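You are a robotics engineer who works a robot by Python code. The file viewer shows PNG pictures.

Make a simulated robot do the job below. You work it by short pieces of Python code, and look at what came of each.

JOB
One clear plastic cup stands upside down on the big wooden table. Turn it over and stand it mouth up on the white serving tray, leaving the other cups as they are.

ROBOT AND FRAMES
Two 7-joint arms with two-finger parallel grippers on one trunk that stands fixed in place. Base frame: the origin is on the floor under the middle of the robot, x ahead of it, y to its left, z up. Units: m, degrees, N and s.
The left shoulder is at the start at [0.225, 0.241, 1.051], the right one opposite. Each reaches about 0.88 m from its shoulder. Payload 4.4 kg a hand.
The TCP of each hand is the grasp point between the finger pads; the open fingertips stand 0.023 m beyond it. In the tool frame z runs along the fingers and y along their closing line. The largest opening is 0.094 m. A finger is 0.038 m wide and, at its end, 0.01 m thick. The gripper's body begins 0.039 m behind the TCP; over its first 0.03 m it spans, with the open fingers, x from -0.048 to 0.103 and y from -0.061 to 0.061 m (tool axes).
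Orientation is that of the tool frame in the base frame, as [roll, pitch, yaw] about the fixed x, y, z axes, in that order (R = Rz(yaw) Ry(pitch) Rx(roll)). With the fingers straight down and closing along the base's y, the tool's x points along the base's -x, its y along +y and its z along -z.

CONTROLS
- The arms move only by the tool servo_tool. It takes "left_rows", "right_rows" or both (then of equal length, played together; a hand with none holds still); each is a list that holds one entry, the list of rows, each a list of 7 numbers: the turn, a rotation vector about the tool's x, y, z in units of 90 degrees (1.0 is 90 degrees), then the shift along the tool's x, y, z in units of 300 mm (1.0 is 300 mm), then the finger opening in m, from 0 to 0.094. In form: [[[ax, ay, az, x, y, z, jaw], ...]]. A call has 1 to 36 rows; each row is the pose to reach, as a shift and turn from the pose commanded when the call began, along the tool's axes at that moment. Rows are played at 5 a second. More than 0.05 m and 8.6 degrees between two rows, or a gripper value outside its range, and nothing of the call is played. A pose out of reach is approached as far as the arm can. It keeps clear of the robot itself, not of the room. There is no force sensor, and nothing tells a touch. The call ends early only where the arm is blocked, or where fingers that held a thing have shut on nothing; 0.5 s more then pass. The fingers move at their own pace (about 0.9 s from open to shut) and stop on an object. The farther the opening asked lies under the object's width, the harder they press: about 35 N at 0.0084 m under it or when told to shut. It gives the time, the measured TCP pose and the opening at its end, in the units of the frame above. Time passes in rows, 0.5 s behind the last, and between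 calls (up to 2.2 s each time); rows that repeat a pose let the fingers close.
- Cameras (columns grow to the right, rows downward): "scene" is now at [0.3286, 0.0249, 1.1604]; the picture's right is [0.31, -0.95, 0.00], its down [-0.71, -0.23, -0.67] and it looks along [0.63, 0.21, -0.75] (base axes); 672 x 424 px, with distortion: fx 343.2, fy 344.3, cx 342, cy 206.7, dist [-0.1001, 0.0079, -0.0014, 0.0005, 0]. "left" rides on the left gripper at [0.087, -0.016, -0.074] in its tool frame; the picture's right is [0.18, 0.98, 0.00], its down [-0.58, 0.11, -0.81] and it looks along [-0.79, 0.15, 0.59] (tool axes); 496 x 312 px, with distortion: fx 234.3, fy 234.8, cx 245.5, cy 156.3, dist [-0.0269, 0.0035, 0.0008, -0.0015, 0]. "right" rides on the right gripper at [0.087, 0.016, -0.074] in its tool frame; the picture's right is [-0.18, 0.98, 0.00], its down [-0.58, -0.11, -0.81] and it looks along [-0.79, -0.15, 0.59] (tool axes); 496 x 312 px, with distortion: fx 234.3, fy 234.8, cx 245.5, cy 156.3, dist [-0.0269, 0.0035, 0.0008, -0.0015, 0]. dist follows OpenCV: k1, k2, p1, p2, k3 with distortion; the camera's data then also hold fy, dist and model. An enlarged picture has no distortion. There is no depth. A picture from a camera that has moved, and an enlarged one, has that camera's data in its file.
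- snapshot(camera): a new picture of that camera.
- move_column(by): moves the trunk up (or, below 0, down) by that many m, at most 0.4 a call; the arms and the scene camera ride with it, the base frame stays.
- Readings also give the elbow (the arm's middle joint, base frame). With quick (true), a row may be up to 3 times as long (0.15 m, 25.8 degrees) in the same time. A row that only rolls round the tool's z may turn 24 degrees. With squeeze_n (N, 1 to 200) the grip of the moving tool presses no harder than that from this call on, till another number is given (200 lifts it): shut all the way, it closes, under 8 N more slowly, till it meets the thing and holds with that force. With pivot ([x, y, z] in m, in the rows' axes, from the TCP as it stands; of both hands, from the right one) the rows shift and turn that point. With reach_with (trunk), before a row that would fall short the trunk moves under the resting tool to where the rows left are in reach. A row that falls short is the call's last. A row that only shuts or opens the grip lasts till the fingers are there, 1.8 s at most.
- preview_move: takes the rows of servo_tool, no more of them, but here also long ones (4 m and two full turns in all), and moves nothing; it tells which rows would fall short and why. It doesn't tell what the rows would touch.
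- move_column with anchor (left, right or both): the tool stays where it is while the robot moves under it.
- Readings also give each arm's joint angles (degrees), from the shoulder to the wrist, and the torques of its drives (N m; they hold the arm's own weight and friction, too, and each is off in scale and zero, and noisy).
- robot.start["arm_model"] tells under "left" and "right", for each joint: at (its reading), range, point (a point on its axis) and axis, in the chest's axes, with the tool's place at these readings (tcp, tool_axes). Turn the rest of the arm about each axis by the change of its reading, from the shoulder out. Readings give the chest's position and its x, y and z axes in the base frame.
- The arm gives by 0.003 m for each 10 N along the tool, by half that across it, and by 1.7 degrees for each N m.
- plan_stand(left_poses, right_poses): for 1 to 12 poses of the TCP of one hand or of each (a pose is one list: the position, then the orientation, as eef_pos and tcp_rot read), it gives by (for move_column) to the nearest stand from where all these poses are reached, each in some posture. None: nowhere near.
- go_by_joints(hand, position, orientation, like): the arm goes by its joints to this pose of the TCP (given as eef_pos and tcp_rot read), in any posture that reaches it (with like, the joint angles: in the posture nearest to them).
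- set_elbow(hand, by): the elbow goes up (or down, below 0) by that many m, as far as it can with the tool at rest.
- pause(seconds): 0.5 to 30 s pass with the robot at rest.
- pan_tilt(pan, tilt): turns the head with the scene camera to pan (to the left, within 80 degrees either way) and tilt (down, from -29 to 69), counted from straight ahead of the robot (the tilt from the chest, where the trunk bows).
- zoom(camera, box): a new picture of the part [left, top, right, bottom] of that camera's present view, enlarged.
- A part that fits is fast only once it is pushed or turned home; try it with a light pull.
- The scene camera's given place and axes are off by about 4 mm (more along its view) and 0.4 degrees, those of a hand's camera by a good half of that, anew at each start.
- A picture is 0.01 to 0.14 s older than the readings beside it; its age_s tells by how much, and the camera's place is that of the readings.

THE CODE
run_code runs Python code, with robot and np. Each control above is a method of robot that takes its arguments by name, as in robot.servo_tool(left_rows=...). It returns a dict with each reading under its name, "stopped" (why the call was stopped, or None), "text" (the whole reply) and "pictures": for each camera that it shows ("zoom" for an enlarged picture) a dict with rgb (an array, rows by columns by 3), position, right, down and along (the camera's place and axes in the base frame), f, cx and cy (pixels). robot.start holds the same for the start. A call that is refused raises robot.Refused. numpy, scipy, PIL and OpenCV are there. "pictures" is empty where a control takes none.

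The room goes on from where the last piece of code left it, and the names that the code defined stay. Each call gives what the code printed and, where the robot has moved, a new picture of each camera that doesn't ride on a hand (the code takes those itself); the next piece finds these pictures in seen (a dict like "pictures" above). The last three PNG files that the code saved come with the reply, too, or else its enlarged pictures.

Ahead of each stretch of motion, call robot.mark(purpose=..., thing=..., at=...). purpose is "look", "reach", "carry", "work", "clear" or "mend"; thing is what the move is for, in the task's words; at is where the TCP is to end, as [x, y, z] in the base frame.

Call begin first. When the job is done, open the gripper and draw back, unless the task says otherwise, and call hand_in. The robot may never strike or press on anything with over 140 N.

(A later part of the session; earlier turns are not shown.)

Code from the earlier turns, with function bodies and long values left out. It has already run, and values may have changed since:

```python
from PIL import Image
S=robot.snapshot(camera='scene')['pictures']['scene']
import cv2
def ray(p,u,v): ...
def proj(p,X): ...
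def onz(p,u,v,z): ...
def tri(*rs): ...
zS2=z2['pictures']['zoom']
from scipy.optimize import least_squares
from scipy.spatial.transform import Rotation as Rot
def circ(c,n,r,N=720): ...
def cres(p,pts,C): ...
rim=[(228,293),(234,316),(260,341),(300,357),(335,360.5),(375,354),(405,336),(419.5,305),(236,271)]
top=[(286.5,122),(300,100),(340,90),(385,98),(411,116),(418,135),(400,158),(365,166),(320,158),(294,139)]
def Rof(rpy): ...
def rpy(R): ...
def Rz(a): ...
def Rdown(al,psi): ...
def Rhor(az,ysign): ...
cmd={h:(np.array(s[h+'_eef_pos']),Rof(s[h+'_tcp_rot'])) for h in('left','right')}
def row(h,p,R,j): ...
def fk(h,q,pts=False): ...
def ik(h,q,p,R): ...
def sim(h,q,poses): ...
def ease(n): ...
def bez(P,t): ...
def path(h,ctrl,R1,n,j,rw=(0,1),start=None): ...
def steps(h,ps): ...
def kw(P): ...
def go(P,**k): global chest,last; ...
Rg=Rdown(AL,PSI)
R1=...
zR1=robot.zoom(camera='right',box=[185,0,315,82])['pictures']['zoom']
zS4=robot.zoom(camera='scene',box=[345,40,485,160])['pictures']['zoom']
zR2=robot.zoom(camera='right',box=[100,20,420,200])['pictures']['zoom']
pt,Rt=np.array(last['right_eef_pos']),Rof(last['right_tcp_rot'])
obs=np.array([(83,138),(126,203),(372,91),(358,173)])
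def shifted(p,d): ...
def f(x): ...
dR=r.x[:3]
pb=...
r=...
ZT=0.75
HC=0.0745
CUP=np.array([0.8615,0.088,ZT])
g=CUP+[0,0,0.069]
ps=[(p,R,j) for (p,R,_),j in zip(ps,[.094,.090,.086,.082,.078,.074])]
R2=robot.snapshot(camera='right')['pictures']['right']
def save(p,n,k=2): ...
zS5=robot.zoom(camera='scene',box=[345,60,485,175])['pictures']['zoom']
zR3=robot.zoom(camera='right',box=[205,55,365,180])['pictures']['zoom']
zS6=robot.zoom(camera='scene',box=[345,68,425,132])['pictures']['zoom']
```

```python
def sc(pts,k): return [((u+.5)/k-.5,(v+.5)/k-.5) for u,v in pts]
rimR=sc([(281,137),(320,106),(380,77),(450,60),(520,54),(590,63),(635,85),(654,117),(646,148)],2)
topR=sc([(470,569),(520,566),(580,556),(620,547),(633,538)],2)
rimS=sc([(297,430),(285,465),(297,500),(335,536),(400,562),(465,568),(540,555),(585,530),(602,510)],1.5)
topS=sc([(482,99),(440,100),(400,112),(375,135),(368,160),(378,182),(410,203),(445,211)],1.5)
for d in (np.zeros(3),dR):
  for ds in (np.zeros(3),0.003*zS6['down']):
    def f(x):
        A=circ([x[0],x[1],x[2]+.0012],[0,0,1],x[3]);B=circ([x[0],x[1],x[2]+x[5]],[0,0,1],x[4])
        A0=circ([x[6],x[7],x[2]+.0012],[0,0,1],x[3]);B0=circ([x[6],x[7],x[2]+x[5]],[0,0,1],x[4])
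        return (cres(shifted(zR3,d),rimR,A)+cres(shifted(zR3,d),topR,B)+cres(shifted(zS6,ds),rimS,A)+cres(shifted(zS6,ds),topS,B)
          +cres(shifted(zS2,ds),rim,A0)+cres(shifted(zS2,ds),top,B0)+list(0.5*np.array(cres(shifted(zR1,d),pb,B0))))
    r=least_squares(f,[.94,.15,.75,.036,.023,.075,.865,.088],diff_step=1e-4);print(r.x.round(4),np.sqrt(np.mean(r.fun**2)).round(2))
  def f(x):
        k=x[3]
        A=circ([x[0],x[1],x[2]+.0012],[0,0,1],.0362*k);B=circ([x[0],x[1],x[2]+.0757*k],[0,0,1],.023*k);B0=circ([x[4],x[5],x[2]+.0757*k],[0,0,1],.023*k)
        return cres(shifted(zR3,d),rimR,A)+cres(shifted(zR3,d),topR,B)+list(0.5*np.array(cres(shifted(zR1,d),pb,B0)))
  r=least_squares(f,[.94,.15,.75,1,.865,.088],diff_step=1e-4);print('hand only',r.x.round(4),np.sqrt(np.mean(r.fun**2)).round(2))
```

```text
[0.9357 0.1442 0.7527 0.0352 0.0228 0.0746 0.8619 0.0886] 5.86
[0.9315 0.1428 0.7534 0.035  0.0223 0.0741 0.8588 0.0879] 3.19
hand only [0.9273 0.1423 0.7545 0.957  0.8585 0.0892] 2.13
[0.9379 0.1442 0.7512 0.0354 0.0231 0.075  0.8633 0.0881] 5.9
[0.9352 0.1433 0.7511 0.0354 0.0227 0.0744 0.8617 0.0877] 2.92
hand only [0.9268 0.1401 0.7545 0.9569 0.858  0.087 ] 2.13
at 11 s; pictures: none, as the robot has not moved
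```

```python
ZT=0.753;HC=0.074;CUP0=np.array([0.8588,0.0879,ZT]);CUP=np.array([0.931,0.142,ZT])
def silh(p,pts,c):
    for u,v in pts:
        o,r=ray(p,u,v); t=((c-o)[:2]@r[:2])/(r[:2]@r[:2]); X=o+t*r
        print((round(u),round(v)),'h',round(X[2]-c[2],4),'r',round(np.linalg.norm((X-c)[:2]),4))
silh(shifted(zR3,dR),sc([(654,117),(644,165),(638,195),(641,220),(640,256),(639,290),(639,325),(640,358),(639,392),(634,412),(635,470),(634,535)],2),np.array([0.9268,0.1401,0.7545]))
for al,psi in((0,28),(10,28),(15,28),(20,28),(28,28)):
    R_=Rdown(al,psi); g_=CUP+[0,0,0.058]
    print(al,robot.preview_move(right_rows=[[row('right',g_,R_,.09),row('right',g_+[-0.01,0,0.05],R_,.09)]])['text'])
    print(robot.plan_stand(right_poses=[list(map(float,list(g_)+list(rpy(R_))))])['text'])
```

```text
(327, 58) h 0.0013 r 0.0339
(322, 82) h 0.0089 r 0.0313
(319, 97) h 0.0137 r 0.0297
(320, 110) h 0.018 r 0.0296
(320, 128) h 0.0239 r 0.0287
(319, 145) h 0.0295 r 0.0278
(319, 162) h 0.0353 r 0.027
(320, 179) h 0.0408 r 0.0265
(319, 196) h 0.0463 r 0.0256
(317, 206) h 0.0494 r 0.0244
(317, 235) h 0.0588 r 0.0234
(317, 267) h 0.0692 r 0.0219
0 right hand would fall short: row 1, 2 (row 1: the arm is stretched; short by 0.043 m and 13.0 degrees; no clear posture reaches the last pose from here; with reach_with the robot looks for a place from which the rows are in reach)
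by: None
10 right hand would fall short: row 1, 2 (row 1: the arm is stretched; short by 0.034 m and 7.0 degrees; no clear posture reaches the last pose from here; with reach_with the robot looks for a place from which the rows are in reach)
by: None
15 right hand would fall short: row 1, 2 (row 1: the arm is stretched; short by 0.026 m and 4.0 degrees; no clear posture reaches the last pose from here; with reach_with the robot looks for a place from which the rows are in reach)
by: None
20 right hand would fall short: row 1, 2 (row 1: the arm is stretched; short by 0.019 m and 2.0 degrees; the last pose is in reach with the trunk moved by -0.05 m; with reach_with the robot looks for a place from which the rows are in reach)
by: None
28 right hand would fall short: row 1 (row 1: the arm would meet the robot's body; short by 0.004 m and 0.0 degrees; another posture of the arm reaches the last pose; with reach_with the robot looks for a place from which the rows are in reach)
by: None
at 11 s; pictures: scene
```

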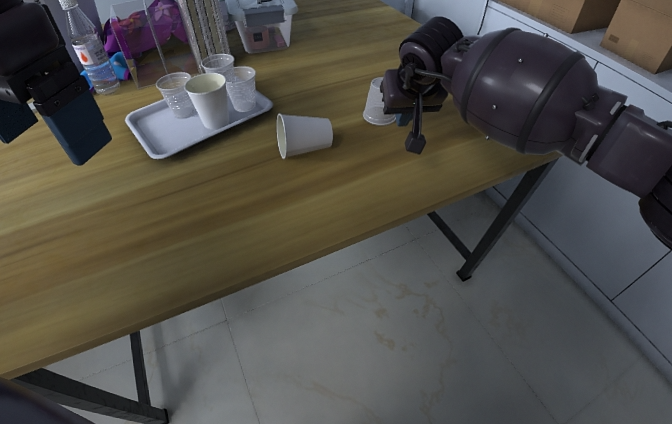

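```python
AL,PSI=28,28
Rg=Rdown(AL,PSI); fw=np.array([np.cos(np.radians(PSI)),np.sin(np.radians(PSI)),0])
CUP=np.array([0.930,0.141,ZT])
g=CUP+[0,0,0.061]-0.012*fw
ps=[(cmd['right'][0],cmd['right'][1],0.085)]+path('right',[g-0.045*fw+[0,0,0.004],g],Rg,7,0.085)
print(steps('right',ps)); pv=robot.preview_move(**kw({'right':ps}))['text'];print(pv)
if 'every row' in pv:
    robot.mark(purpose='mend',thing='upside-down clear plastic cup',at=[float(v) for v in g])
    go({'right':ps})
    zR4=robot.zoom(camera='right',box=[100,20,420,200])['pictures']['zoom'];save(zR4,'zR4.png',2)
    zS7=robot.zoom(camera='scene',box=[325,45,455,145])['pictures']['zoom'];save(zS7,'zS7.png',1.5)
```

```text
(np.float64(0.01595715554256791), np.float64(0.4256559766763849))
every row is in reach
right aim [0.9194 0.1354 0.814 ] [-180.   28. -152.]
None
clock: 13.8
left_eef_pos: [0.4642, 0.3483, 1.005]
left_tcp_rot: [180.0, 0.0, 179.9]
left_gripper_width: 0.0939
left_joint angles: [65.2, 146.7, -30.2, 143.6, 128.5, -58.8, 32.3]
left_joint torques: [4.33, 10.6, 5.12, -5.83, 0.02, 0.04, -0.03]
left_elbow: [0.192, 0.4901, 1.3284]
right_eef_pos: [0.9187, 0.1343, 0.8132]
right_tcp_rot: [179.9, 28.1, -152.0]
right_gripper_width: 0.0852
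right_joint angles: [116.0, 11.7, -63.4, 32.6, -117.6, 59.4, -160.6]
right_joint torques: [34.17, 5.18, 3.8, 2.79, -0.11, -0.6, -0.2]
right_elbow: [0.5858, -0.1234, 0.9884]
right joints allow a turn about the tool's z of: [340.0, -10.0]
trunk travel left (down, up): [-0.075, 0.313]
chest position: [0.1851, -0.0011, 1.0647]
chest axes: [[0.8001, 0.0001, -0.5999], [-0.0001, 1.0, 0.0001], [0.5999, -0.0001, 0.8001]]
head pan, tilt: [18.3, 48.3]
at 14 s; pictures: scene, zR4.png, zS7.png
```

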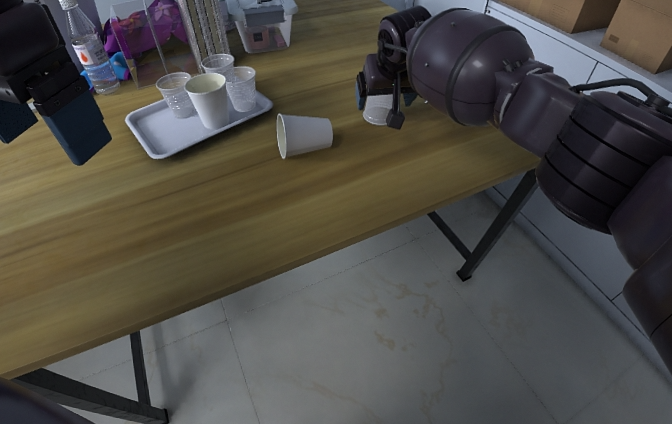

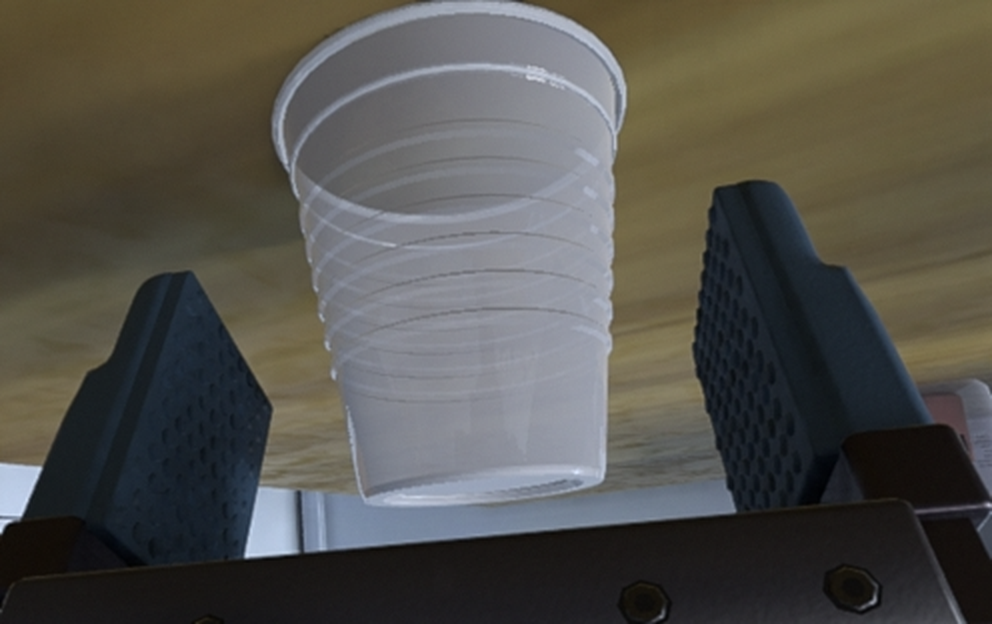

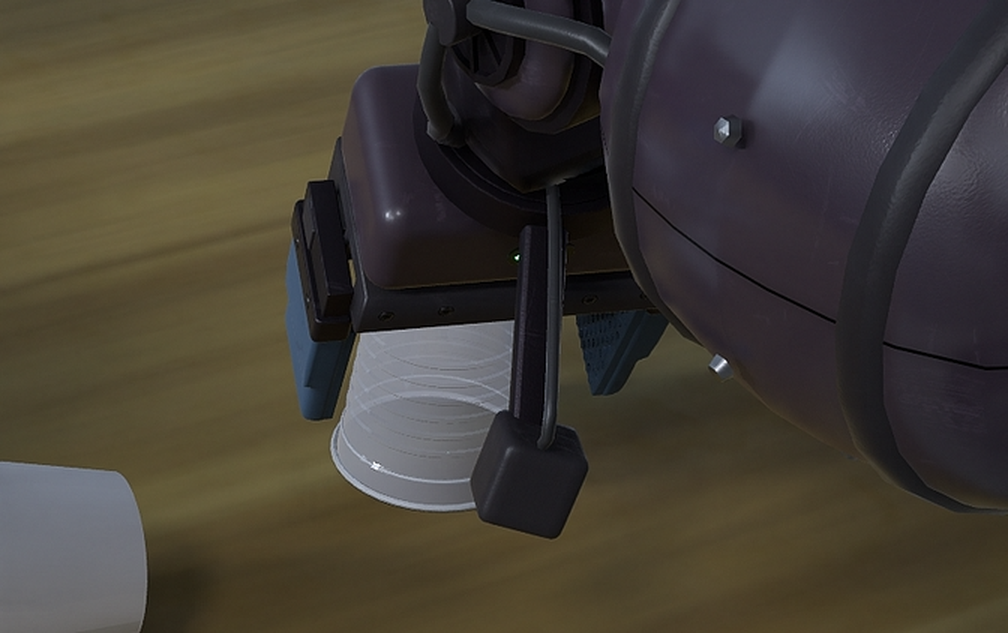

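```python
rim4=sc([(272,125),(283,88),(320,45),(380,12),(540,7),(590,32),(618,65),(627,98),(620,130),(281,162),(430,222),(350,208),(520,208)],2)
top4=sc([(364,497),(390,505),(450,506),(520,501),(580,491),(604,480)],2)
def f(x):
    A=circ([x[0],x[1],x[2]+.0012],[0,0,1],x[3]);B=circ([x[0],x[1],x[2]+x[5]],[0,0,1],x[4])
    return cres(shifted(zR3,dR),rimR,A)+cres(shifted(zR3,dR),topR,B)+cres(shifted(zR4,dR),rim4,A)+cres(shifted(zR4,dR),top4,B)
r=least_squares(f,[.93,.141,.753,.035,.022,.074],diff_step=1e-4);print(r.x.round(4),r.fun.round(1))
c=r.x[:3]
silh(shifted(zR4,dR),sc([(617,170),(615,210),(614,245),(613,280),(612,313),(611,345),(608,365),(607,420),(606,470),(299,215),(305,252),(312,283),(318,313),(324,343),(330,373),(339,392),(361,490)],2),c)
tcp=zR4['position']-Rg@np.array([.087,.016,-.074]);print(tcp,'cup rel',(c-tcp)@fw,(c-tcp)@Rg[:,1],(c-tcp)[2])
```

```text
[0.9381 0.1454 0.7482 0.0359 0.0886 0.0835] [ 2.1  1.1 -0.5 -0.9 -1.4 -1.2 -0.9 -1.7 -2.5  3.7  4.8  2.8  0.3 -3.6
 -0.1  0.4 -0.4 -1.4  0.1  1.5  2.6  2.   1.  -1.  -0.4  0.6 -0.8 -6.3
 -1.1  2.3  3.   0.6 -3.8]
(308, 85) h 0.0166 r 0.0314
(307, 105) h 0.0243 r 0.0301
(307, 122) h 0.031 r 0.0291
(306, 140) h 0.0377 r 0.0281
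(306, 156) h 0.0439 r 0.0272
(305, 172) h 0.05 r 0.0263
(304, 182) h 0.0536 r 0.0253
(303, 210) h 0.0639 r 0.0239
(303, 235) h 0.073 r 0.0226
(149, 107) h 0.0186 r 0.0317
(152, 126) h 0.0261 r 0.031
(156, 141) h 0.0323 r 0.0301
(159, 156) h 0.0382 r 0.0293
(162, 171) h 0.0442 r 0.0285
(165, 186) h 0.05 r 0.0277
(169, 196) h 0.0537 r 0.0263
(180, 245) h 0.0725 r 0.0234
[0.91991083 0.13504584 0.8112059 ] cup rel 0.020962420701508777 0.0006302200108085612 -0.0630000946177629
at 14 s; pictures: none, as the robot has not moved
```

```python
def orth(M): U,_,V=np.linalg.svd(M);return U@V
R26=Rdown(28,26)
views=[(zR1,np.array([0.8401,0.0719,0.8901]),R26),(zR3,np.array([0.8615,0.088,0.819]),R26),(zR4,g.copy(),Rg.copy())]
for p,t,R_ in views: print((R_.T@(p['position']-t)).round(4),(R_.T@np.stack([p['right'],p['down'],p['along']],1)).T.round(3).tolist())
MR=orth(np.array([[-0.1843,0.9829,0],[-0.581,-0.1089,-0.8066],[-0.7927,-0.1487,0.5912]]).T)
ML=orth(np.array([[0.1843,0.9829,0],[-0.581,0.1089,-0.8066],[-0.7927,0.1487,0.5912]]).T)
def handcam(p,t,R_,e,h='right'):
    q=dict(p);M=R_@Rot.from_rotvec(e[3:6]).as_matrix()@(MR if h=='right' else ML)
    q['position']=t+R_@(np.array([.087,.016 if h=='right' else -.016,-.074])+e[:3]);q['right'],q['down'],q['along']=M.T;return q
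def scenecam(p,e):
    q=dict(p);M=Rot.from_rotvec(e[3:6]).as_matrix();q['position']=p['position']+e[:3]
    for k in('right','down','along'):q[k]=M@p[k]
    return q
def cres(p,pts,C):
    q=proj(p,C); out=[]
    d=np.roll(q,-1,0)-q
    for u in np.array(pts,float):
        t=np.clip(((u-q)*d).sum(1)/(d*d).sum(1),0,1); e=u-q-t[:,None]*d; i=np.argmin((e*e).sum(1))
        out.append(np.linalg.norm(e[i])*np.sign(d[i,0]*e[i,1]-d[i,1]*e[i,0]))
    return out
off=np.array([-.0008,-.0005,-.0014])
def f(x):
    eR,eS=x[8:14],x[14:20]
    A=circ([x[0],x[1],x[2]+.001],[0,0,1],x[3],180);B=circ([x[0],x[1],x[2]+x[5]],[0,0,1],x[4],180)
    A0=circ([x[6],x[7],x[2]+.001],[0,0,1],x[3],180);B0=circ([x[6],x[7],x[2]+x[5]],[0,0,1],x[4],180)
    V=[handcam(p,t+off,R_,eR) for p,t,R_ in views]
    res=list(np.array(cres(V[0],pb,B0))/3)+cres(V[1],rimR,A)+cres(V[2],rim4,A)+list(np.array(cres(scenecam(zS6,eS),rimS,A)+cres(scenecam(zS6,eS),topS,B)+cres(scenecam(zS2,eS),rim,A0)+cres(scenecam(zS2,eS),top,B0))/2)
    t,R_=views[0][1]+off,R26
    T=[t+R_@np.array([xx,y,0.023]) for y in(-.047,.047) for xx in (x[20],-x[20])]
    res+=list((proj(handcam(zR2,t,R_,eR),T)-obs).ravel()/1.5)
    res+=list((proj(scenecam(zS4,eS),[T[0],T[2]])-np.array([(421,212),(228,226)])).ravel()/3)
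    return np.r_[res,eR[:3]/.0025,eR[3:]/.004,eS[:3]/.004,eS[3:]/.007]
r=least_squares(f,[.93,.141,.753,.035,.022,.074,.86,.088]+[0]*12+[.018],x_scale=.01);print(r.x.round(4),np.sqrt(np.mean(r.fun**2)))
eR,eS=r.x[8:14],r.x[14:20];c=r.x[:3]
tcp=g+off;print('cup rel',(c-tcp)@fw,(c-tcp)@Rg[:,1],(c-tcp)[2])
silh(handcam(zR4,tcp,Rg,eR),sc([(614,245),(613,280),(612,313),(312,283),(318,313),(324,343)],2),c)
```

```text
[ 0.087   0.0169 -0.0713] [[-0.186, 0.983, -0.002], [-0.581, -0.112, -0.806], [-0.792, -0.149, 0.592]]
[ 0.0864  0.0172 -0.0721] [[-0.188, 0.982, -0.001], [-0.581, -0.112, -0.806], [-0.792, -0.152, 0.591]]
[ 0.088   0.0155 -0.0714] [[-0.183, 0.983, -0.0], [-0.58, -0.108, -0.807], [-0.793, -0.148, 0.59]]
[ 9.436e-01  1.480e-01  7.454e-01  3.700e-02  2.360e-02  7.540e-02
  8.684e-01  9.020e-02 -5.000e-04 -9.000e-04  7.000e-04  3.000e-04
  0.000e+00  5.700e-03 -1.020e-02 -3.400e-03  3.500e-03 -2.900e-03
  1.500e-03  9.000e-03  1.750e-02] 0.7919084087393029
cup rel 0.02824033771477837 -0.0001823460884797142 -0.0672067906135253
(307, 122) h 0.0326 r 0.0306
(306, 140) h 0.0395 r 0.0296
(306, 156) h 0.046 r 0.0286
(156, 141) h 0.0336 r 0.0309
(159, 156) h 0.0399 r 0.0301
(162, 171) h 0.046 r 0.0293
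at 14 s; pictures: none, as the robot has not moved
```

```python
R3=robot.snapshot(camera='right')['pictures']['right'];save(R3,'R3.png')
HV=[handcam(p,t+off,R_,eR) for p,(_,t,R_) in zip((R1,R2,R3),views)]
xs=np.arange(0.80,1.20,0.001);ys=np.arange(-0.15,0.40,0.001)
GX,GY=np.meshgrid(xs,ys,indexing='ij')
def warp(p,z,img=None,GX=GX,GY=GY):
    X=np.stack([GX.ravel(),GY.ravel(),np.full(GX.size,z)],1)
    uv=proj(p,X); uv[((X-p['position'])@p['along'])<0.02]=-10
    uv=uv.reshape(GX.shape+(2,)).astype(np.float32)
    return cv2.remap(p['rgb'] if img is None else img,uv[...,0],uv[...,1],cv2.INTER_LINEAR)
def wood(im):
    im=im.astype(float); m=((im[...,0]>im[...,2]*1.25)&(im[...,0]>25)).astype(np.uint8); return cv2.erode(m,np.ones((9,9)))
def hp(im,m):
    a=np.log(im.astype(float).sum(2)+5);m=m.astype(float)
    G=lambda s:cv2.GaussianBlur(a*m,(0,0),s)/(cv2.GaussianBlur(m,(0,0),s)+1e-6)
    return G(1.5)-G(7)
S0=scenecam(S,np.zeros(6))
for z in np.arange(0.726,0.762,0.002):
    W=[warp(p,z) for p in HV+[S0]];M=[wood(w) for w in W];o=[]
    for i,j in((0,1),(0,2),(1,2),(2,3)):
        m=M[i]&M[j];a,b=hp(W[i],m)[m>0],hp(W[j],m)[m>0];o.append(np.corrcoef(a,b)[0,1])
    print(round(z,3),np.round(o,3))
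Image.fromarray(np.hstack([warp(p,0.746)[::-1,::-1] for p in HV])).save('W.png')
```

```text
0.726 [ 0.072  0.322 -0.084  0.053]
0.728 [ 0.081  0.324 -0.065  0.065]
0.73 [ 0.092  0.334 -0.022  0.078]
0.732 [0.118 0.349 0.065 0.075]
0.734 [0.153 0.365 0.193 0.052]
0.736 [0.208 0.378 0.343 0.027]
0.738 [0.301 0.417 0.501 0.06 ]
0.74 [0.436 0.476 0.659 0.165]
0.742 [0.594 0.565 0.776 0.261]
0.744 [0.74  0.672 0.83  0.239]
0.746 [0.812 0.775 0.807 0.089]
0.748 [ 0.751  0.841  0.707 -0.051]
0.75 [ 0.587  0.849  0.559 -0.077]
0.752 [ 0.39   0.796  0.387 -0.035]
0.754 [ 0.239  0.695  0.234 -0.019]
0.756 [ 0.155  0.585  0.124 -0.025]
0.758 [0.095 0.488 0.05  0.001]
0.76 [0.057 0.426 0.03  0.065]
0.762 [0.041 0.403 0.042 0.094]
at 14 s; pictures: R3.png, W.png
```

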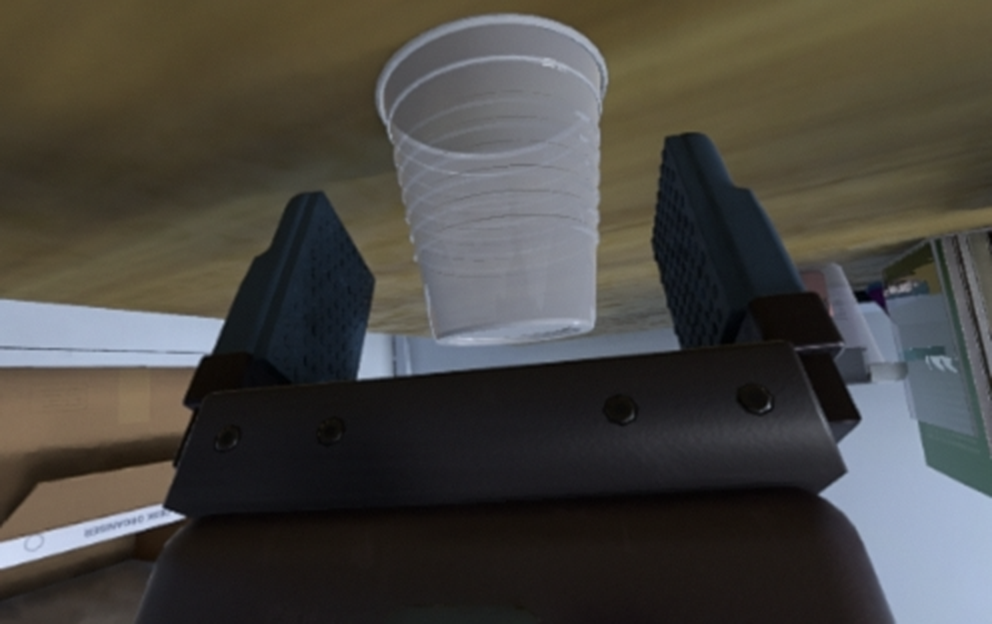

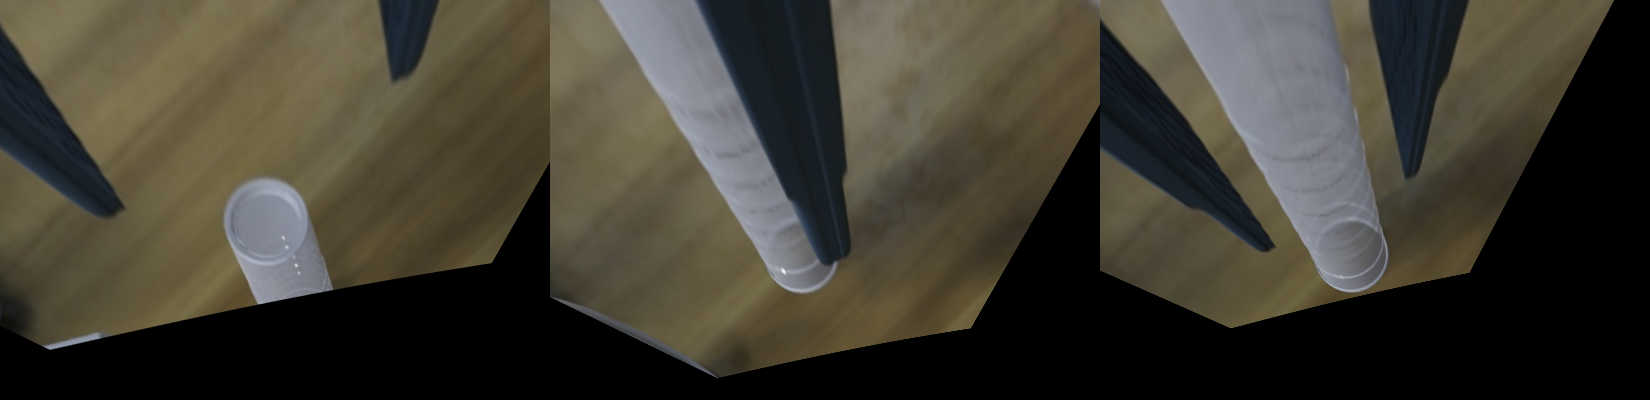

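```python
ZT=0.746;HC=0.0755;RR=0.0368;CUP=np.array([0.9425,0.1475,ZT])
AL=37;Rg=Rdown(AL,PSI)
g=CUP+[0,0,0.058]-0.003*fw-off
ps=path('right',[g],Rg,5,0.085)
ps=[(p,R,j) for (p,R,_),j in zip(ps,[.085,.085,.081,.077,.072])]+[(g,Rg,0.067)]
print(steps('right',ps)); pv=robot.preview_move(**kw({'right':ps}))['text'];print(pv)
if 'every row' in pv:
    robot.mark(purpose='mend',thing='upside-down clear plastic cup',at=[float(v) for v in g])
    go({'right':ps})
    zR5=robot.zoom(camera='right',box=[90,0,410,200])['pictures']['zoom'];save(zR5,'zR5.png',2)
```

```text
(np.float64(0.007554561793070513), np.float64(2.6639999999999864))
every row is in reach
right aim [0.9407 0.1466 0.8054] [-180.   37. -152.]
None
clock: 15.7
left_eef_pos: [0.4643, 0.3483, 1.005]
left_tcp_rot: [180.0, 0.0, 179.9]
left_gripper_width: 0.0939
left_joint angles: [65.2, 146.7, -30.2, 143.6, 128.5, -58.8, 32.3]
left_joint torques: [3.71, 10.19, 5.6, -5.64, -0.05, -0.01, 0.03]
left_elbow: [0.192, 0.4901, 1.3284]
right_eef_pos: [0.9398, 0.1466, 0.805]
right_tcp_rot: [-179.8, 37.1, -151.8]
right_gripper_width: 0.0662
right_joint angles: [115.8, 8.7, -63.9, 26.5, -120.0, 48.0, -161.4]
right_joint torques: [33.59, 6.62, 3.24, 2.75, -0.22, -0.57, -0.09]
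right_elbow: [0.5782, -0.1044, 0.9839]
right joints allow a turn about the tool's z of: [320.0, -10.0]
trunk travel left (down, up): [-0.075, 0.313]
chest position: [0.1851, -0.001, 1.0647]
chest axes: [[0.8001, 0.0, -0.5999], [0.0, 1.0, 0.0], [0.5999, 0.0, 0.8001]]
head pan, tilt: [18.3, 48.3]
at 16 s; pictures: scene, zR5.png
```

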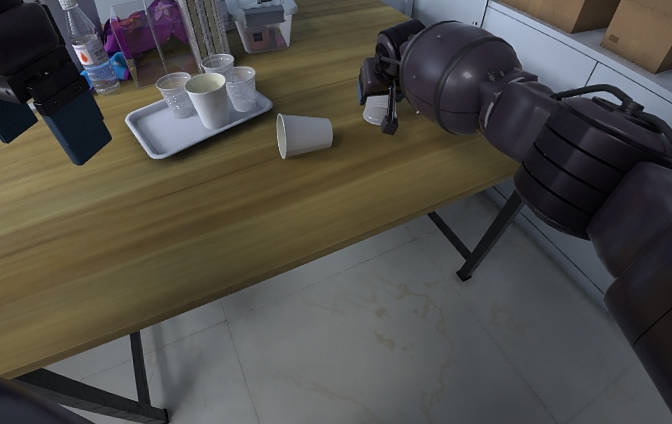

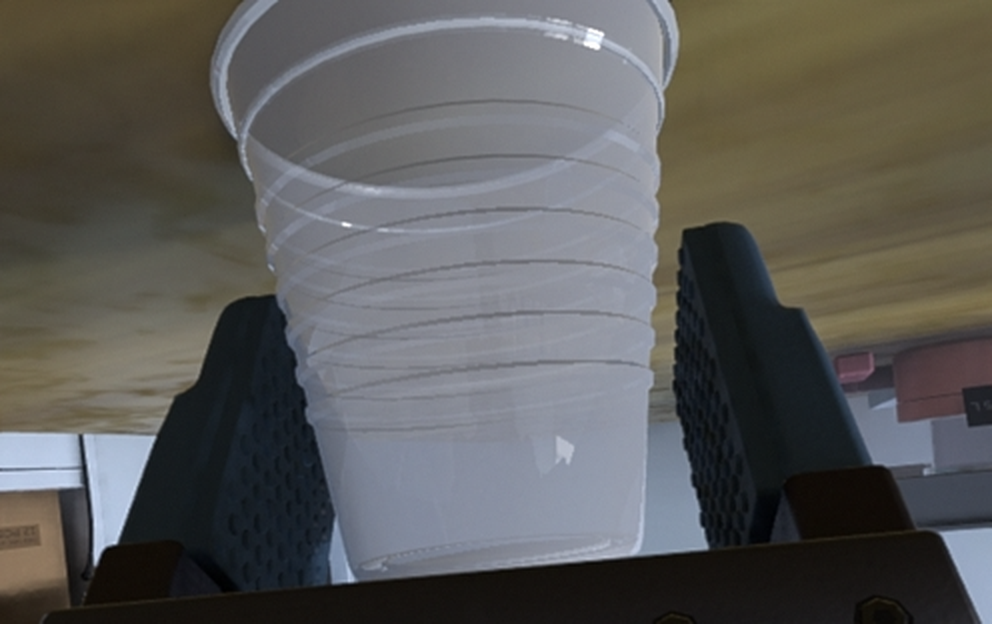

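```python
rim5=sc([(238,4),(218,38),(209,80),(217,113),(236,140),(672,5),(679,35),(674,68),(665,95),(400,197),(320,188),(500,185),(580,160)],2)
V=handcam(zR5,g+off,Rg,eR)
r=least_squares(lambda x:cres(V,rim5,circ(x,[0,0,1],RR,180)),CUP,x_scale=.01);print(r.x,r.fun.round(1),'rel',(r.x-g-off)@fw,(r.x-g-off)@Rg[:,1])
go({'right':[(g,Rg,0.058)]})
zR6=robot.zoom(camera='right',box=[90,0,410,200])['pictures']['zoom'];save(zR6,'zR6.png',2)
```

```text
[0.94176393 0.14624543 0.74779136] [ 1.8 -0.  -0.8 -0.8 -0.6 -0.6 -0.7 -0.4  2.   0.2  1.1 -0.6  0.7] rel 0.0017610990529450651 -0.0007621548251016564
right aim [0.9407 0.1466 0.8054] [-180.   37. -152.]
None
clock: 16.6
left_eef_pos: [0.4642, 0.3483, 1.005]
left_tcp_rot: [180.0, 0.0, 179.9]
left_gripper_width: 0.0939
left_joint angles: [65.2, 146.7, -30.2, 143.6, 128.5, -58.8, 32.3]
left_joint torques: [4.36, 10.57, 5.29, -5.57, -0.05, 0.03, -0.02]
left_elbow: [0.192, 0.4901, 1.3284]
right_eef_pos: [0.9402, 0.1479, 0.8063]
right_tcp_rot: [-179.8, 37.1, -151.8]
right_gripper_width: 0.0578
right_joint angles: [115.8, 8.6, -63.9, 26.4, -120.0, 48.0, -161.4]
right_joint torques: [34.23, 5.63, 3.09, 2.4, -0.15, -0.7, -0.13]
right_elbow: [0.5782, -0.1044, 0.9839]
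right joints allow a turn about the tool's z of: [320.0, -10.0]
trunk travel left (down, up): [-0.075, 0.313]
chest position: [0.185, -0.0009, 1.0647]
chest axes: [[0.8002, -0.0001, -0.5998], [0.0, 1.0, -0.0001], [0.5998, 0.0001, 0.8002]]
head pan, tilt: [18.3, 48.3]
at 17 s; pictures: scene, zR6.png
```

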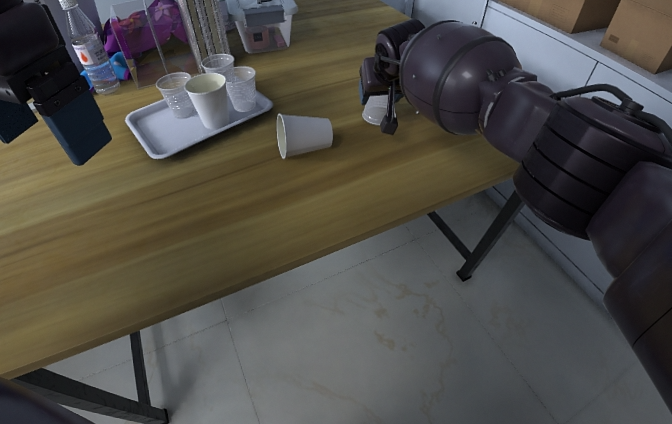

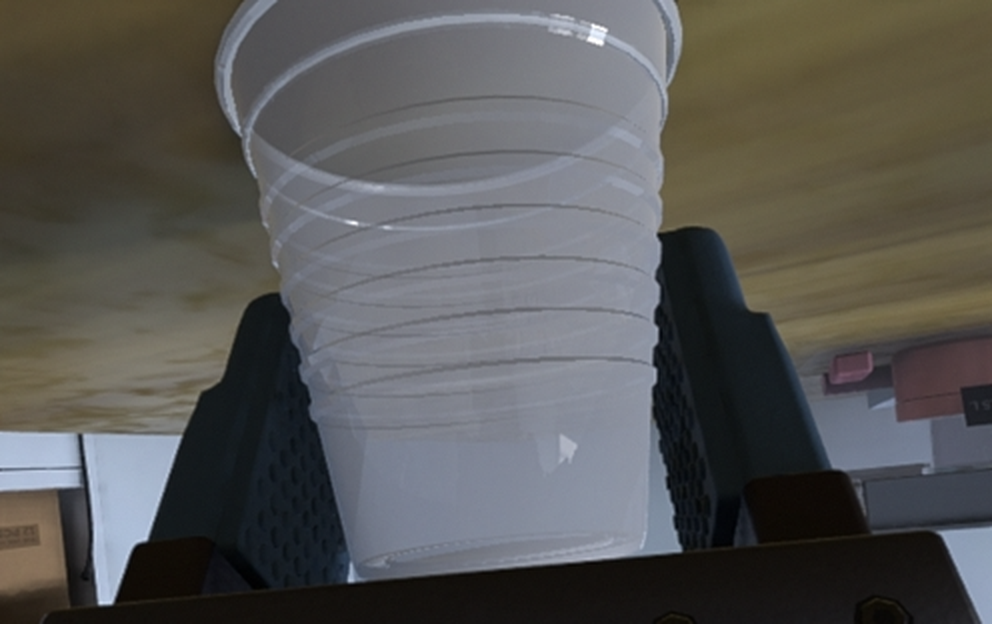

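```python
go({'right':[(g,Rg,0.0548)]})
zR7=robot.zoom(camera='right',box=[90,0,410,200])['pictures']['zoom'];save(zR7,'zR7.png',2)
```

```text
right aim [0.9407 0.1466 0.8054] [-180.   37. -152.]
None
clock: 16.9
left_eef_pos: [0.4642, 0.3483, 1.005]
left_tcp_rot: [180.0, 0.0, 179.9]
left_gripper_width: 0.0939
left_joint angles: [65.2, 146.7, -30.2, 143.6, 128.5, -58.8, 32.3]
left_joint torques: [4.12, 10.94, 5.34, -5.38, -0.06, 0.04, 0.0]
left_elbow: [0.192, 0.4901, 1.3284]
right_eef_pos: [0.9403, 0.148, 0.8063]
right_tcp_rot: [-179.8, 37.1, -151.8]
right_gripper_width: 0.0558
right_joint angles: [115.8, 8.6, -63.9, 26.4, -120.0, 48.0, -161.4]
right_joint torques: [33.7, 6.19, 3.02, 3.13, -0.18, -0.71, -0.01]
right_elbow: [0.5782, -0.1044, 0.9839]
right joints allow a turn about the tool's z of: [320.0, -10.0]
trunk travel left (down, up): [-0.075, 0.313]
chest position: [0.1851, -0.001, 1.0647]
chest axes: [[0.8001, 0.0, -0.5999], [0.0, 1.0, 0.0], [0.5999, 0.0, 0.8001]]
head pan, tilt: [18.3, 48.3]
at 17 s; pictures: scene, zR7.png
```

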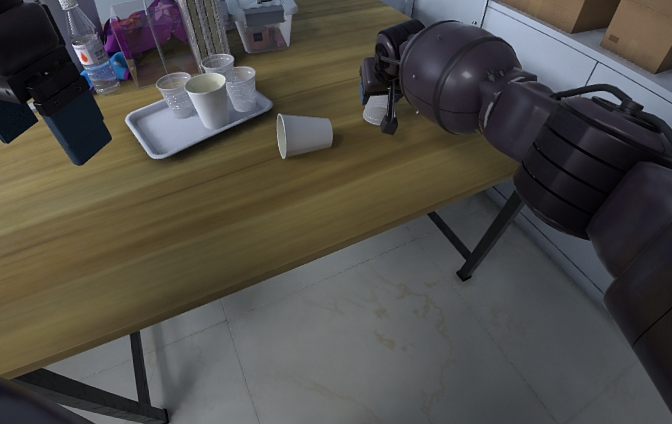

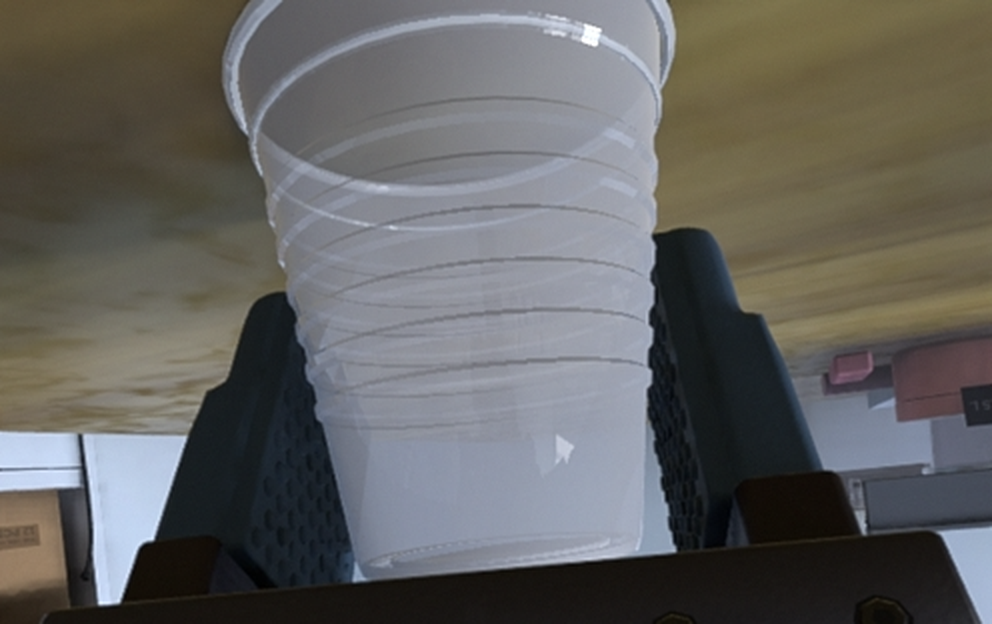

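```python
r=robot.snapshot(camera='right');print(r['text'])
zR8=robot.zoom(camera='right',box=[90,0,410,200])['pictures']['zoom'];save(zR8,'zR8.png',2)
for az,H in ((90,[0.68,0.06,0.98]),(100,[0.68,0.06,0.98]),(100,[0.70,0.08,0.97]),(105,[0.72,0.06,0.98]),(95,[0.72,0.08,0.98])):
  H=np.array(H); a=np.array([np.cos(np.radians(az)),np.sin(np.radians(az)),0])
  print(az,H,'right');sim('right',last['right_joint angles'],[(g+[-0.02,-0.01,.05],Rg),(H,Rhor(az-AL,1))])
  Rh=Rhor(az-180,-1);Rp=Rdown(0,-10)
  print('left');sim('left',last['left_joint angles'],[(H+0.125*a,Rh),(H+0.06*a,Rh),([0.745,0.528,0.92],Rp),([0.745,0.528,0.82],Rp)])
  print(robot.preview_move(left_rows=[[row('left',H+0.125*a,Rh,.09),row('left',H+0.06*a,Rh,.09)]],right_rows=[[row('right',H,Rhor(az-AL,1),.0548)]*2])['text'])
```

```text
taken
90 [0.68 0.06 0.98] right
   [ 118.   19.  -69.   46. -119.   55. -150.] 0.0 elbow [ 0.6  -0.16  1.  ] wrist [0.83 0.09 0.98]
   [  71.   29.  -30.  123. -157.   42.  -68.] 0.0 elbow [ 0.47 -0.33  0.78] wrist [ 0.58 -0.07  0.98]
left
   [ 66.  76. -28. 108. 163. -48.   6.] 0.0 elbow [0.4  0.56 0.96] wrist [0.68 0.35 0.98]
   [ 69.  66. -27. 111. 148. -42.  18.] 0.0 elbow [0.44 0.52 0.92] wrist [0.68 0.28 0.98]
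   [ 85.  91. -44.  80.  92. -91.   3.] 0.0 elbow [0.4  0.57 1.07] wrist [0.75 0.53 1.08]
   [ 79.  87. -48.  79.  90. -81.   2.] 0.0 elbow [0.41 0.57 1.04] wrist [0.75 0.53 0.98]
every row is in reach
100 [0.68 0.06 0.98] right
   [ 118.   19.  -69.   46. -119.   55. -150.] 0.0 elbow [ 0.6  -0.16  1.  ] wrist [0.83 0.09 0.98]
   [  74.   35.  -31.  120. -139.   34.  -78.] 0.0 elbow [ 0.48 -0.36  0.81] wrist [ 0.61 -0.08  0.98]
left
   [ 57.  80. -22. 118. 164. -33.   5.] 0.0 elbow [0.37 0.58 0.97] wrist [0.63 0.34 0.98]
   [ 67.  71. -28. 118. 146. -27.  20.] 0.0 elbow [0.42 0.54 0.93] wrist [0.64 0.28 0.98]
   [ 86.  91. -45.  80.  93. -91.   3.] 0.0 elbow [0.4  0.57 1.07] wrist [0.75 0.53 1.08]
   [ 79.  87. -49.  79.  90. -80.   2.] 0.0 elbow [0.41 0.57 1.04] wrist [0.75 0.53 0.98]
every row is in reach
100 [0.7  0.08 0.97] right
   [ 118.   19.  -69.   46. -119.   55. -150.] 0.0 elbow [ 0.6  -0.16  1.  ] wrist [0.83 0.09 0.98]
   [  75.   32.  -32.  114. -138.   32.  -81.] 0.0 elbow [ 0.49 -0.34  0.8 ] wrist [ 0.63 -0.06  0.97]
left
   [ 57.  79. -22. 113. 164. -38.   4.] 0.0 elbow [0.37 0.57 0.96] wrist [0.65 0.36 0.97]
   [ 65.  69. -26. 113. 147. -32.  18.] 0.0 elbow [0.41 0.54 0.92] wrist [0.66 0.3  0.97]
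   [ 85.  91. -44.  80.  92. -91.   3.] 0.0 elbow [0.4  0.57 1.07] wrist [0.75 0.53 1.08]
   [ 79.  87. -48.  79.  90. -81.   2.] 0.0 elbow [0.41 0.57 1.04] wrist [0.75 0.53 0.98]
every row is in reach
105 [0.72 0.06 0.98] right
   [ 118.   19.  -69.   46. -119.   55. -150.] 0.0 elbow [ 0.6  -0.16  1.  ] wrist [0.83 0.09 0.98]
   [  79.   39.  -34.  111. -118.   26.  -92.] 0.0 elbow [ 0.51 -0.37  0.84] wrist [ 0.66 -0.09  0.98]
left
   [ 62.  79. -27. 115. 164. -28.   5.] 0.0 elbow [0.39 0.57 0.97] wrist [0.65 0.34 0.98]
   [ 71.  71. -33. 114. 146. -23.  20.] 0.0 elbow [0.43 0.53 0.94] wrist [0.66 0.27 0.98]
   [ 89.  92. -50.  80.  94. -90.   2.] 0.0 elbow [0.4  0.57 1.08] wrist [0.75 0.53 1.08]
   [ 82.  88. -54.  79.  92. -79.   2.] 0.0 elbow [0.41 0.57 1.05] wrist [0.75 0.53 0.98]
every row is in reach
95 [0.72 0.08 0.98] right
   [ 118.   19.  -69.   46. -119.   55. -150.] 0.0 elbow [ 0.6  -0.16  1.  ] wrist [0.83 0.09 0.98]
   [  76.   30.  -31.  113. -145.   35.  -76.] 0.0 elbow [ 0.5  -0.32  0.8 ] wrist [ 0.63 -0.06  0.98]
left
   [ 66.  76. -27. 104. 163. -47.   6.] 0.0 elbow [0.41 0.56 0.96] wrist [0.69 0.37 0.98]
   [ 70.  66. -26. 106. 148. -42.  18.] 0.0 elbow [0.44 0.52 0.92] wrist [0.7  0.3  0.98]
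   [ 86.  91. -45.  80.  93. -91.   3.] 0.0 elbow [0.4  0.57 1.07] wrist [0.75 0.53 1.08]
   [ 79.  88. -49.  79.  90. -80.   2.] 0.0 elbow [0.41 0.57 1.04] wrist [0.75 0.53 0.98]
every row is in reach
at 17 s; pictures: scene, zR8.png
```

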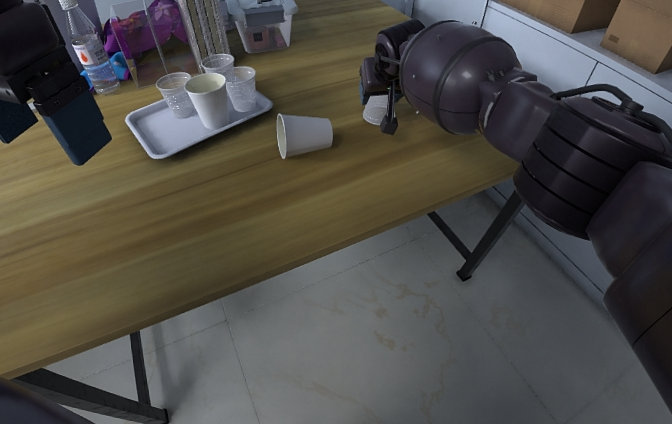

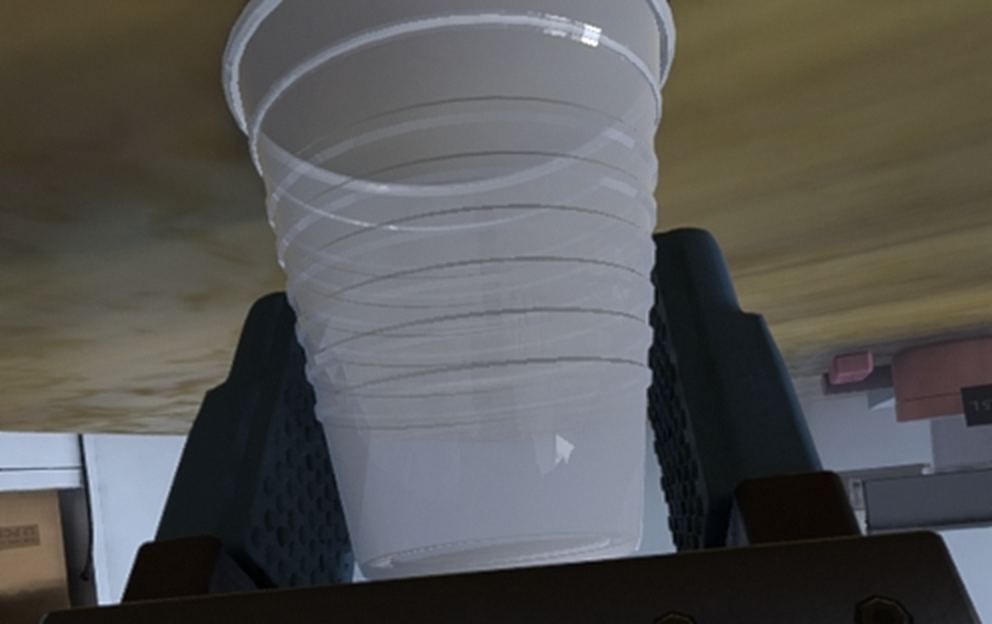

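```python
JR=0.0548
AZ=100;H=np.array([0.71,0.06,0.98]);ax=np.array([np.cos(np.radians(AZ)),np.sin(np.radians(AZ)),0])
up=g+[0,0,0.035]-0.015*fw
ps=path('right',[g+[0,0,0.02],up],Rg,4,JR)
robot.mark(purpose='carry',thing='upside-down clear plastic cup',at=[float(v) for v in H])
go({'right':ps})
zR9=robot.zoom(camera='right',box=[90,0,410,200])['pictures']['zoom'];save(zR9,'zR9.png',2)
```

```text
right aim [0.9274 0.1395 0.8404] [-180.   37. -152.]
None
clock: 18.3
left_eef_pos: [0.4644, 0.3482, 1.0048]
left_tcp_rot: [180.0, 0.0, 179.9]
left_gripper_width: 0.0939
left_joint angles: [64.8, 146.4, -30.0, 143.6, 128.3, -58.8, 32.5]
left_joint torques: [4.51, 10.99, 5.28, -5.55, 0.0, -0.05, -0.07]
left_elbow: [0.1924, 0.4917, 1.3301]
right_eef_pos: [0.9253, 0.138, 0.8388]
right_tcp_rot: [-179.8, 37.1, -151.8]
right_gripper_width: 0.0549
right_joint angles: [114.7, 15.7, -63.3, 42.0, -124.2, 54.6, -153.4]
right_joint torques: [33.84, 5.42, 5.15, 3.15, -0.17, -0.66, -0.17]
right_elbow: [0.5894, -0.1485, 0.9879]
right joints allow a turn about the tool's z of: [340.0, -20.0]
trunk travel left (down, up): [-0.075, 0.313]
chest position: [0.1857, -0.0001, 1.0653]
chest axes: [[0.8017, -0.0001, -0.5977], [0.0, 1.0, -0.0001], [0.5977, 0.0, 0.8017]]
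head pan, tilt: [18.3, 48.3]
at 18 s; pictures: scene, zR9.png
```

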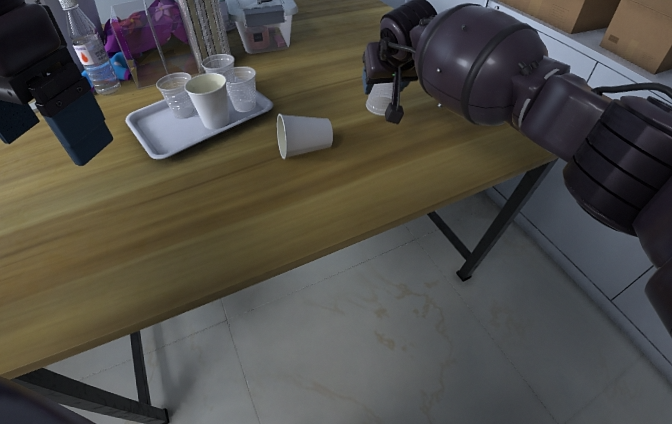

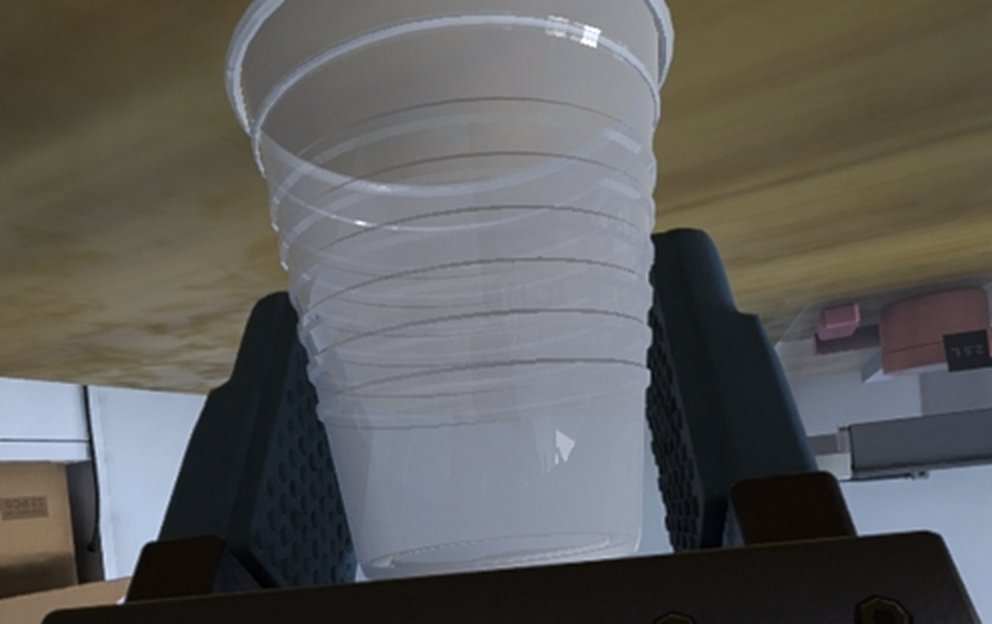

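```python
RhR=Rhor(AZ-AL,1);RhL=Rhor(AZ-180,-1)
dn_t=Rg.T@np.array([0,0,-1.]);rim_t=0.057*dn_t+0.002*(Rg.T@fw)
RIM=H+RhR@rim_t;print(RIM,RhR@dn_t,ax)
preL=RIM+0.058*ax
n=22
pr=path('right',[up+[-0.03,-0.03,0.10],H+[0.06,-0.01,0],H],RhR,n,JR,rw=(0.08,1))
pl=path('left',[preL+0.06*ax+[-0.02,0,0],preL],RhL,n,0.094)
print(steps('right',pr),steps('left',pl))
print([round(float(np.linalg.norm(a[0]+a[1]@rim_t-b[0])),3) for a,b in zip(pr,pl)])
P={'right':pr,'left':pl};pv=robot.preview_move(**kw(P))['text'];print(pv)
if 'every row' in pv and steps('right',pr)[1]<8.5:
    robot.mark(purpose='carry',thing='clear plastic cup, to the left hand',at=[float(v) for v in H])
    go(P)
    L2=robot.snapshot(camera='left')['pictures']['left'];save(L2,'L2.png')
    R4=robot.snapshot(camera='right')['pictures']['right'];save(R4,'R4.png')
    Sx=robot.snapshot(camera='scene')['pictures']['scene'];u,v=proj(Sx,RIM)[0]
    zS8=robot.zoom(camera='scene',box=[int(u-100),max(0,int(v-63)),int(u+100),max(0,int(v-63))+126])['pictures']['zoom'];save(zS8,'zS8.png',1.5)
```

```text
[0.70207167 0.11648134 0.98      ] [-0.17364818  0.98480775  0.        ] [-0.17364818  0.98480775  0.        ]
(np.float64(0.021231801952265), np.float64(6.758820745403542)) (np.float64(0.02244962092030267), np.float64(6.149645368058814))
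[0.552, 0.541, 0.525, 0.502, 0.474, 0.442, 0.406, 0.368, 0.329, 0.29, 0.252, 0.216, 0.183, 0.154, 0.128, 0.107, 0.09, 0.078, 0.069, 0.063, 0.059, 0.058]
every row is in reach
right aim [0.71 0.06 0.98] [ 90.   0. 153.]
left aim [0.692  0.1736 0.98  ] [ -90.    0. -170.]
None
clock: 23.2
left_eef_pos: [0.6915, 0.1753, 0.9802]
left_tcp_rot: [-90.3, 0.2, -170.1]
left_gripper_width: 0.0939
left_joint angles: [56.7, 59.5, -7.8, 111.7, 129.9, -45.7, 32.0]
left_joint torques: [16.14, 13.69, 9.25, 4.17, 0.54, 0.6, 0.11]
left_elbow: [0.3947, 0.5167, 0.8619]
right_eef_pos: [0.7102, 0.0591, 0.9808]
right_tcp_rot: [90.1, 0.0, 153.2]
right_gripper_width: 0.0549
right_joint angles: [73.2, 31.0, -26.3, 114.3, -130.0, 35.6, -89.9]
right_joint torques: [22.4, 4.86, 5.24, 6.04, -0.02, -1.19, -0.14]
right_elbow: [0.4856, -0.334, 0.7954]
left joints allow a turn about the tool's z of: [220.0, -160.0]
right joints allow a turn about the tool's z of: [140.0, -130.0]
trunk travel left (down, up): [-0.075, 0.313]
chest position: [0.1858, -0.0001, 1.0652]
chest axes: [[0.8015, -0.0001, -0.598], [0.0, 1.0, -0.0001], [0.598, 0.0001, 0.8015]]
head pan, tilt: [18.3, 48.3]
at 23 s; pictures: scene, L2.png, R4.png, zS8.png
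```

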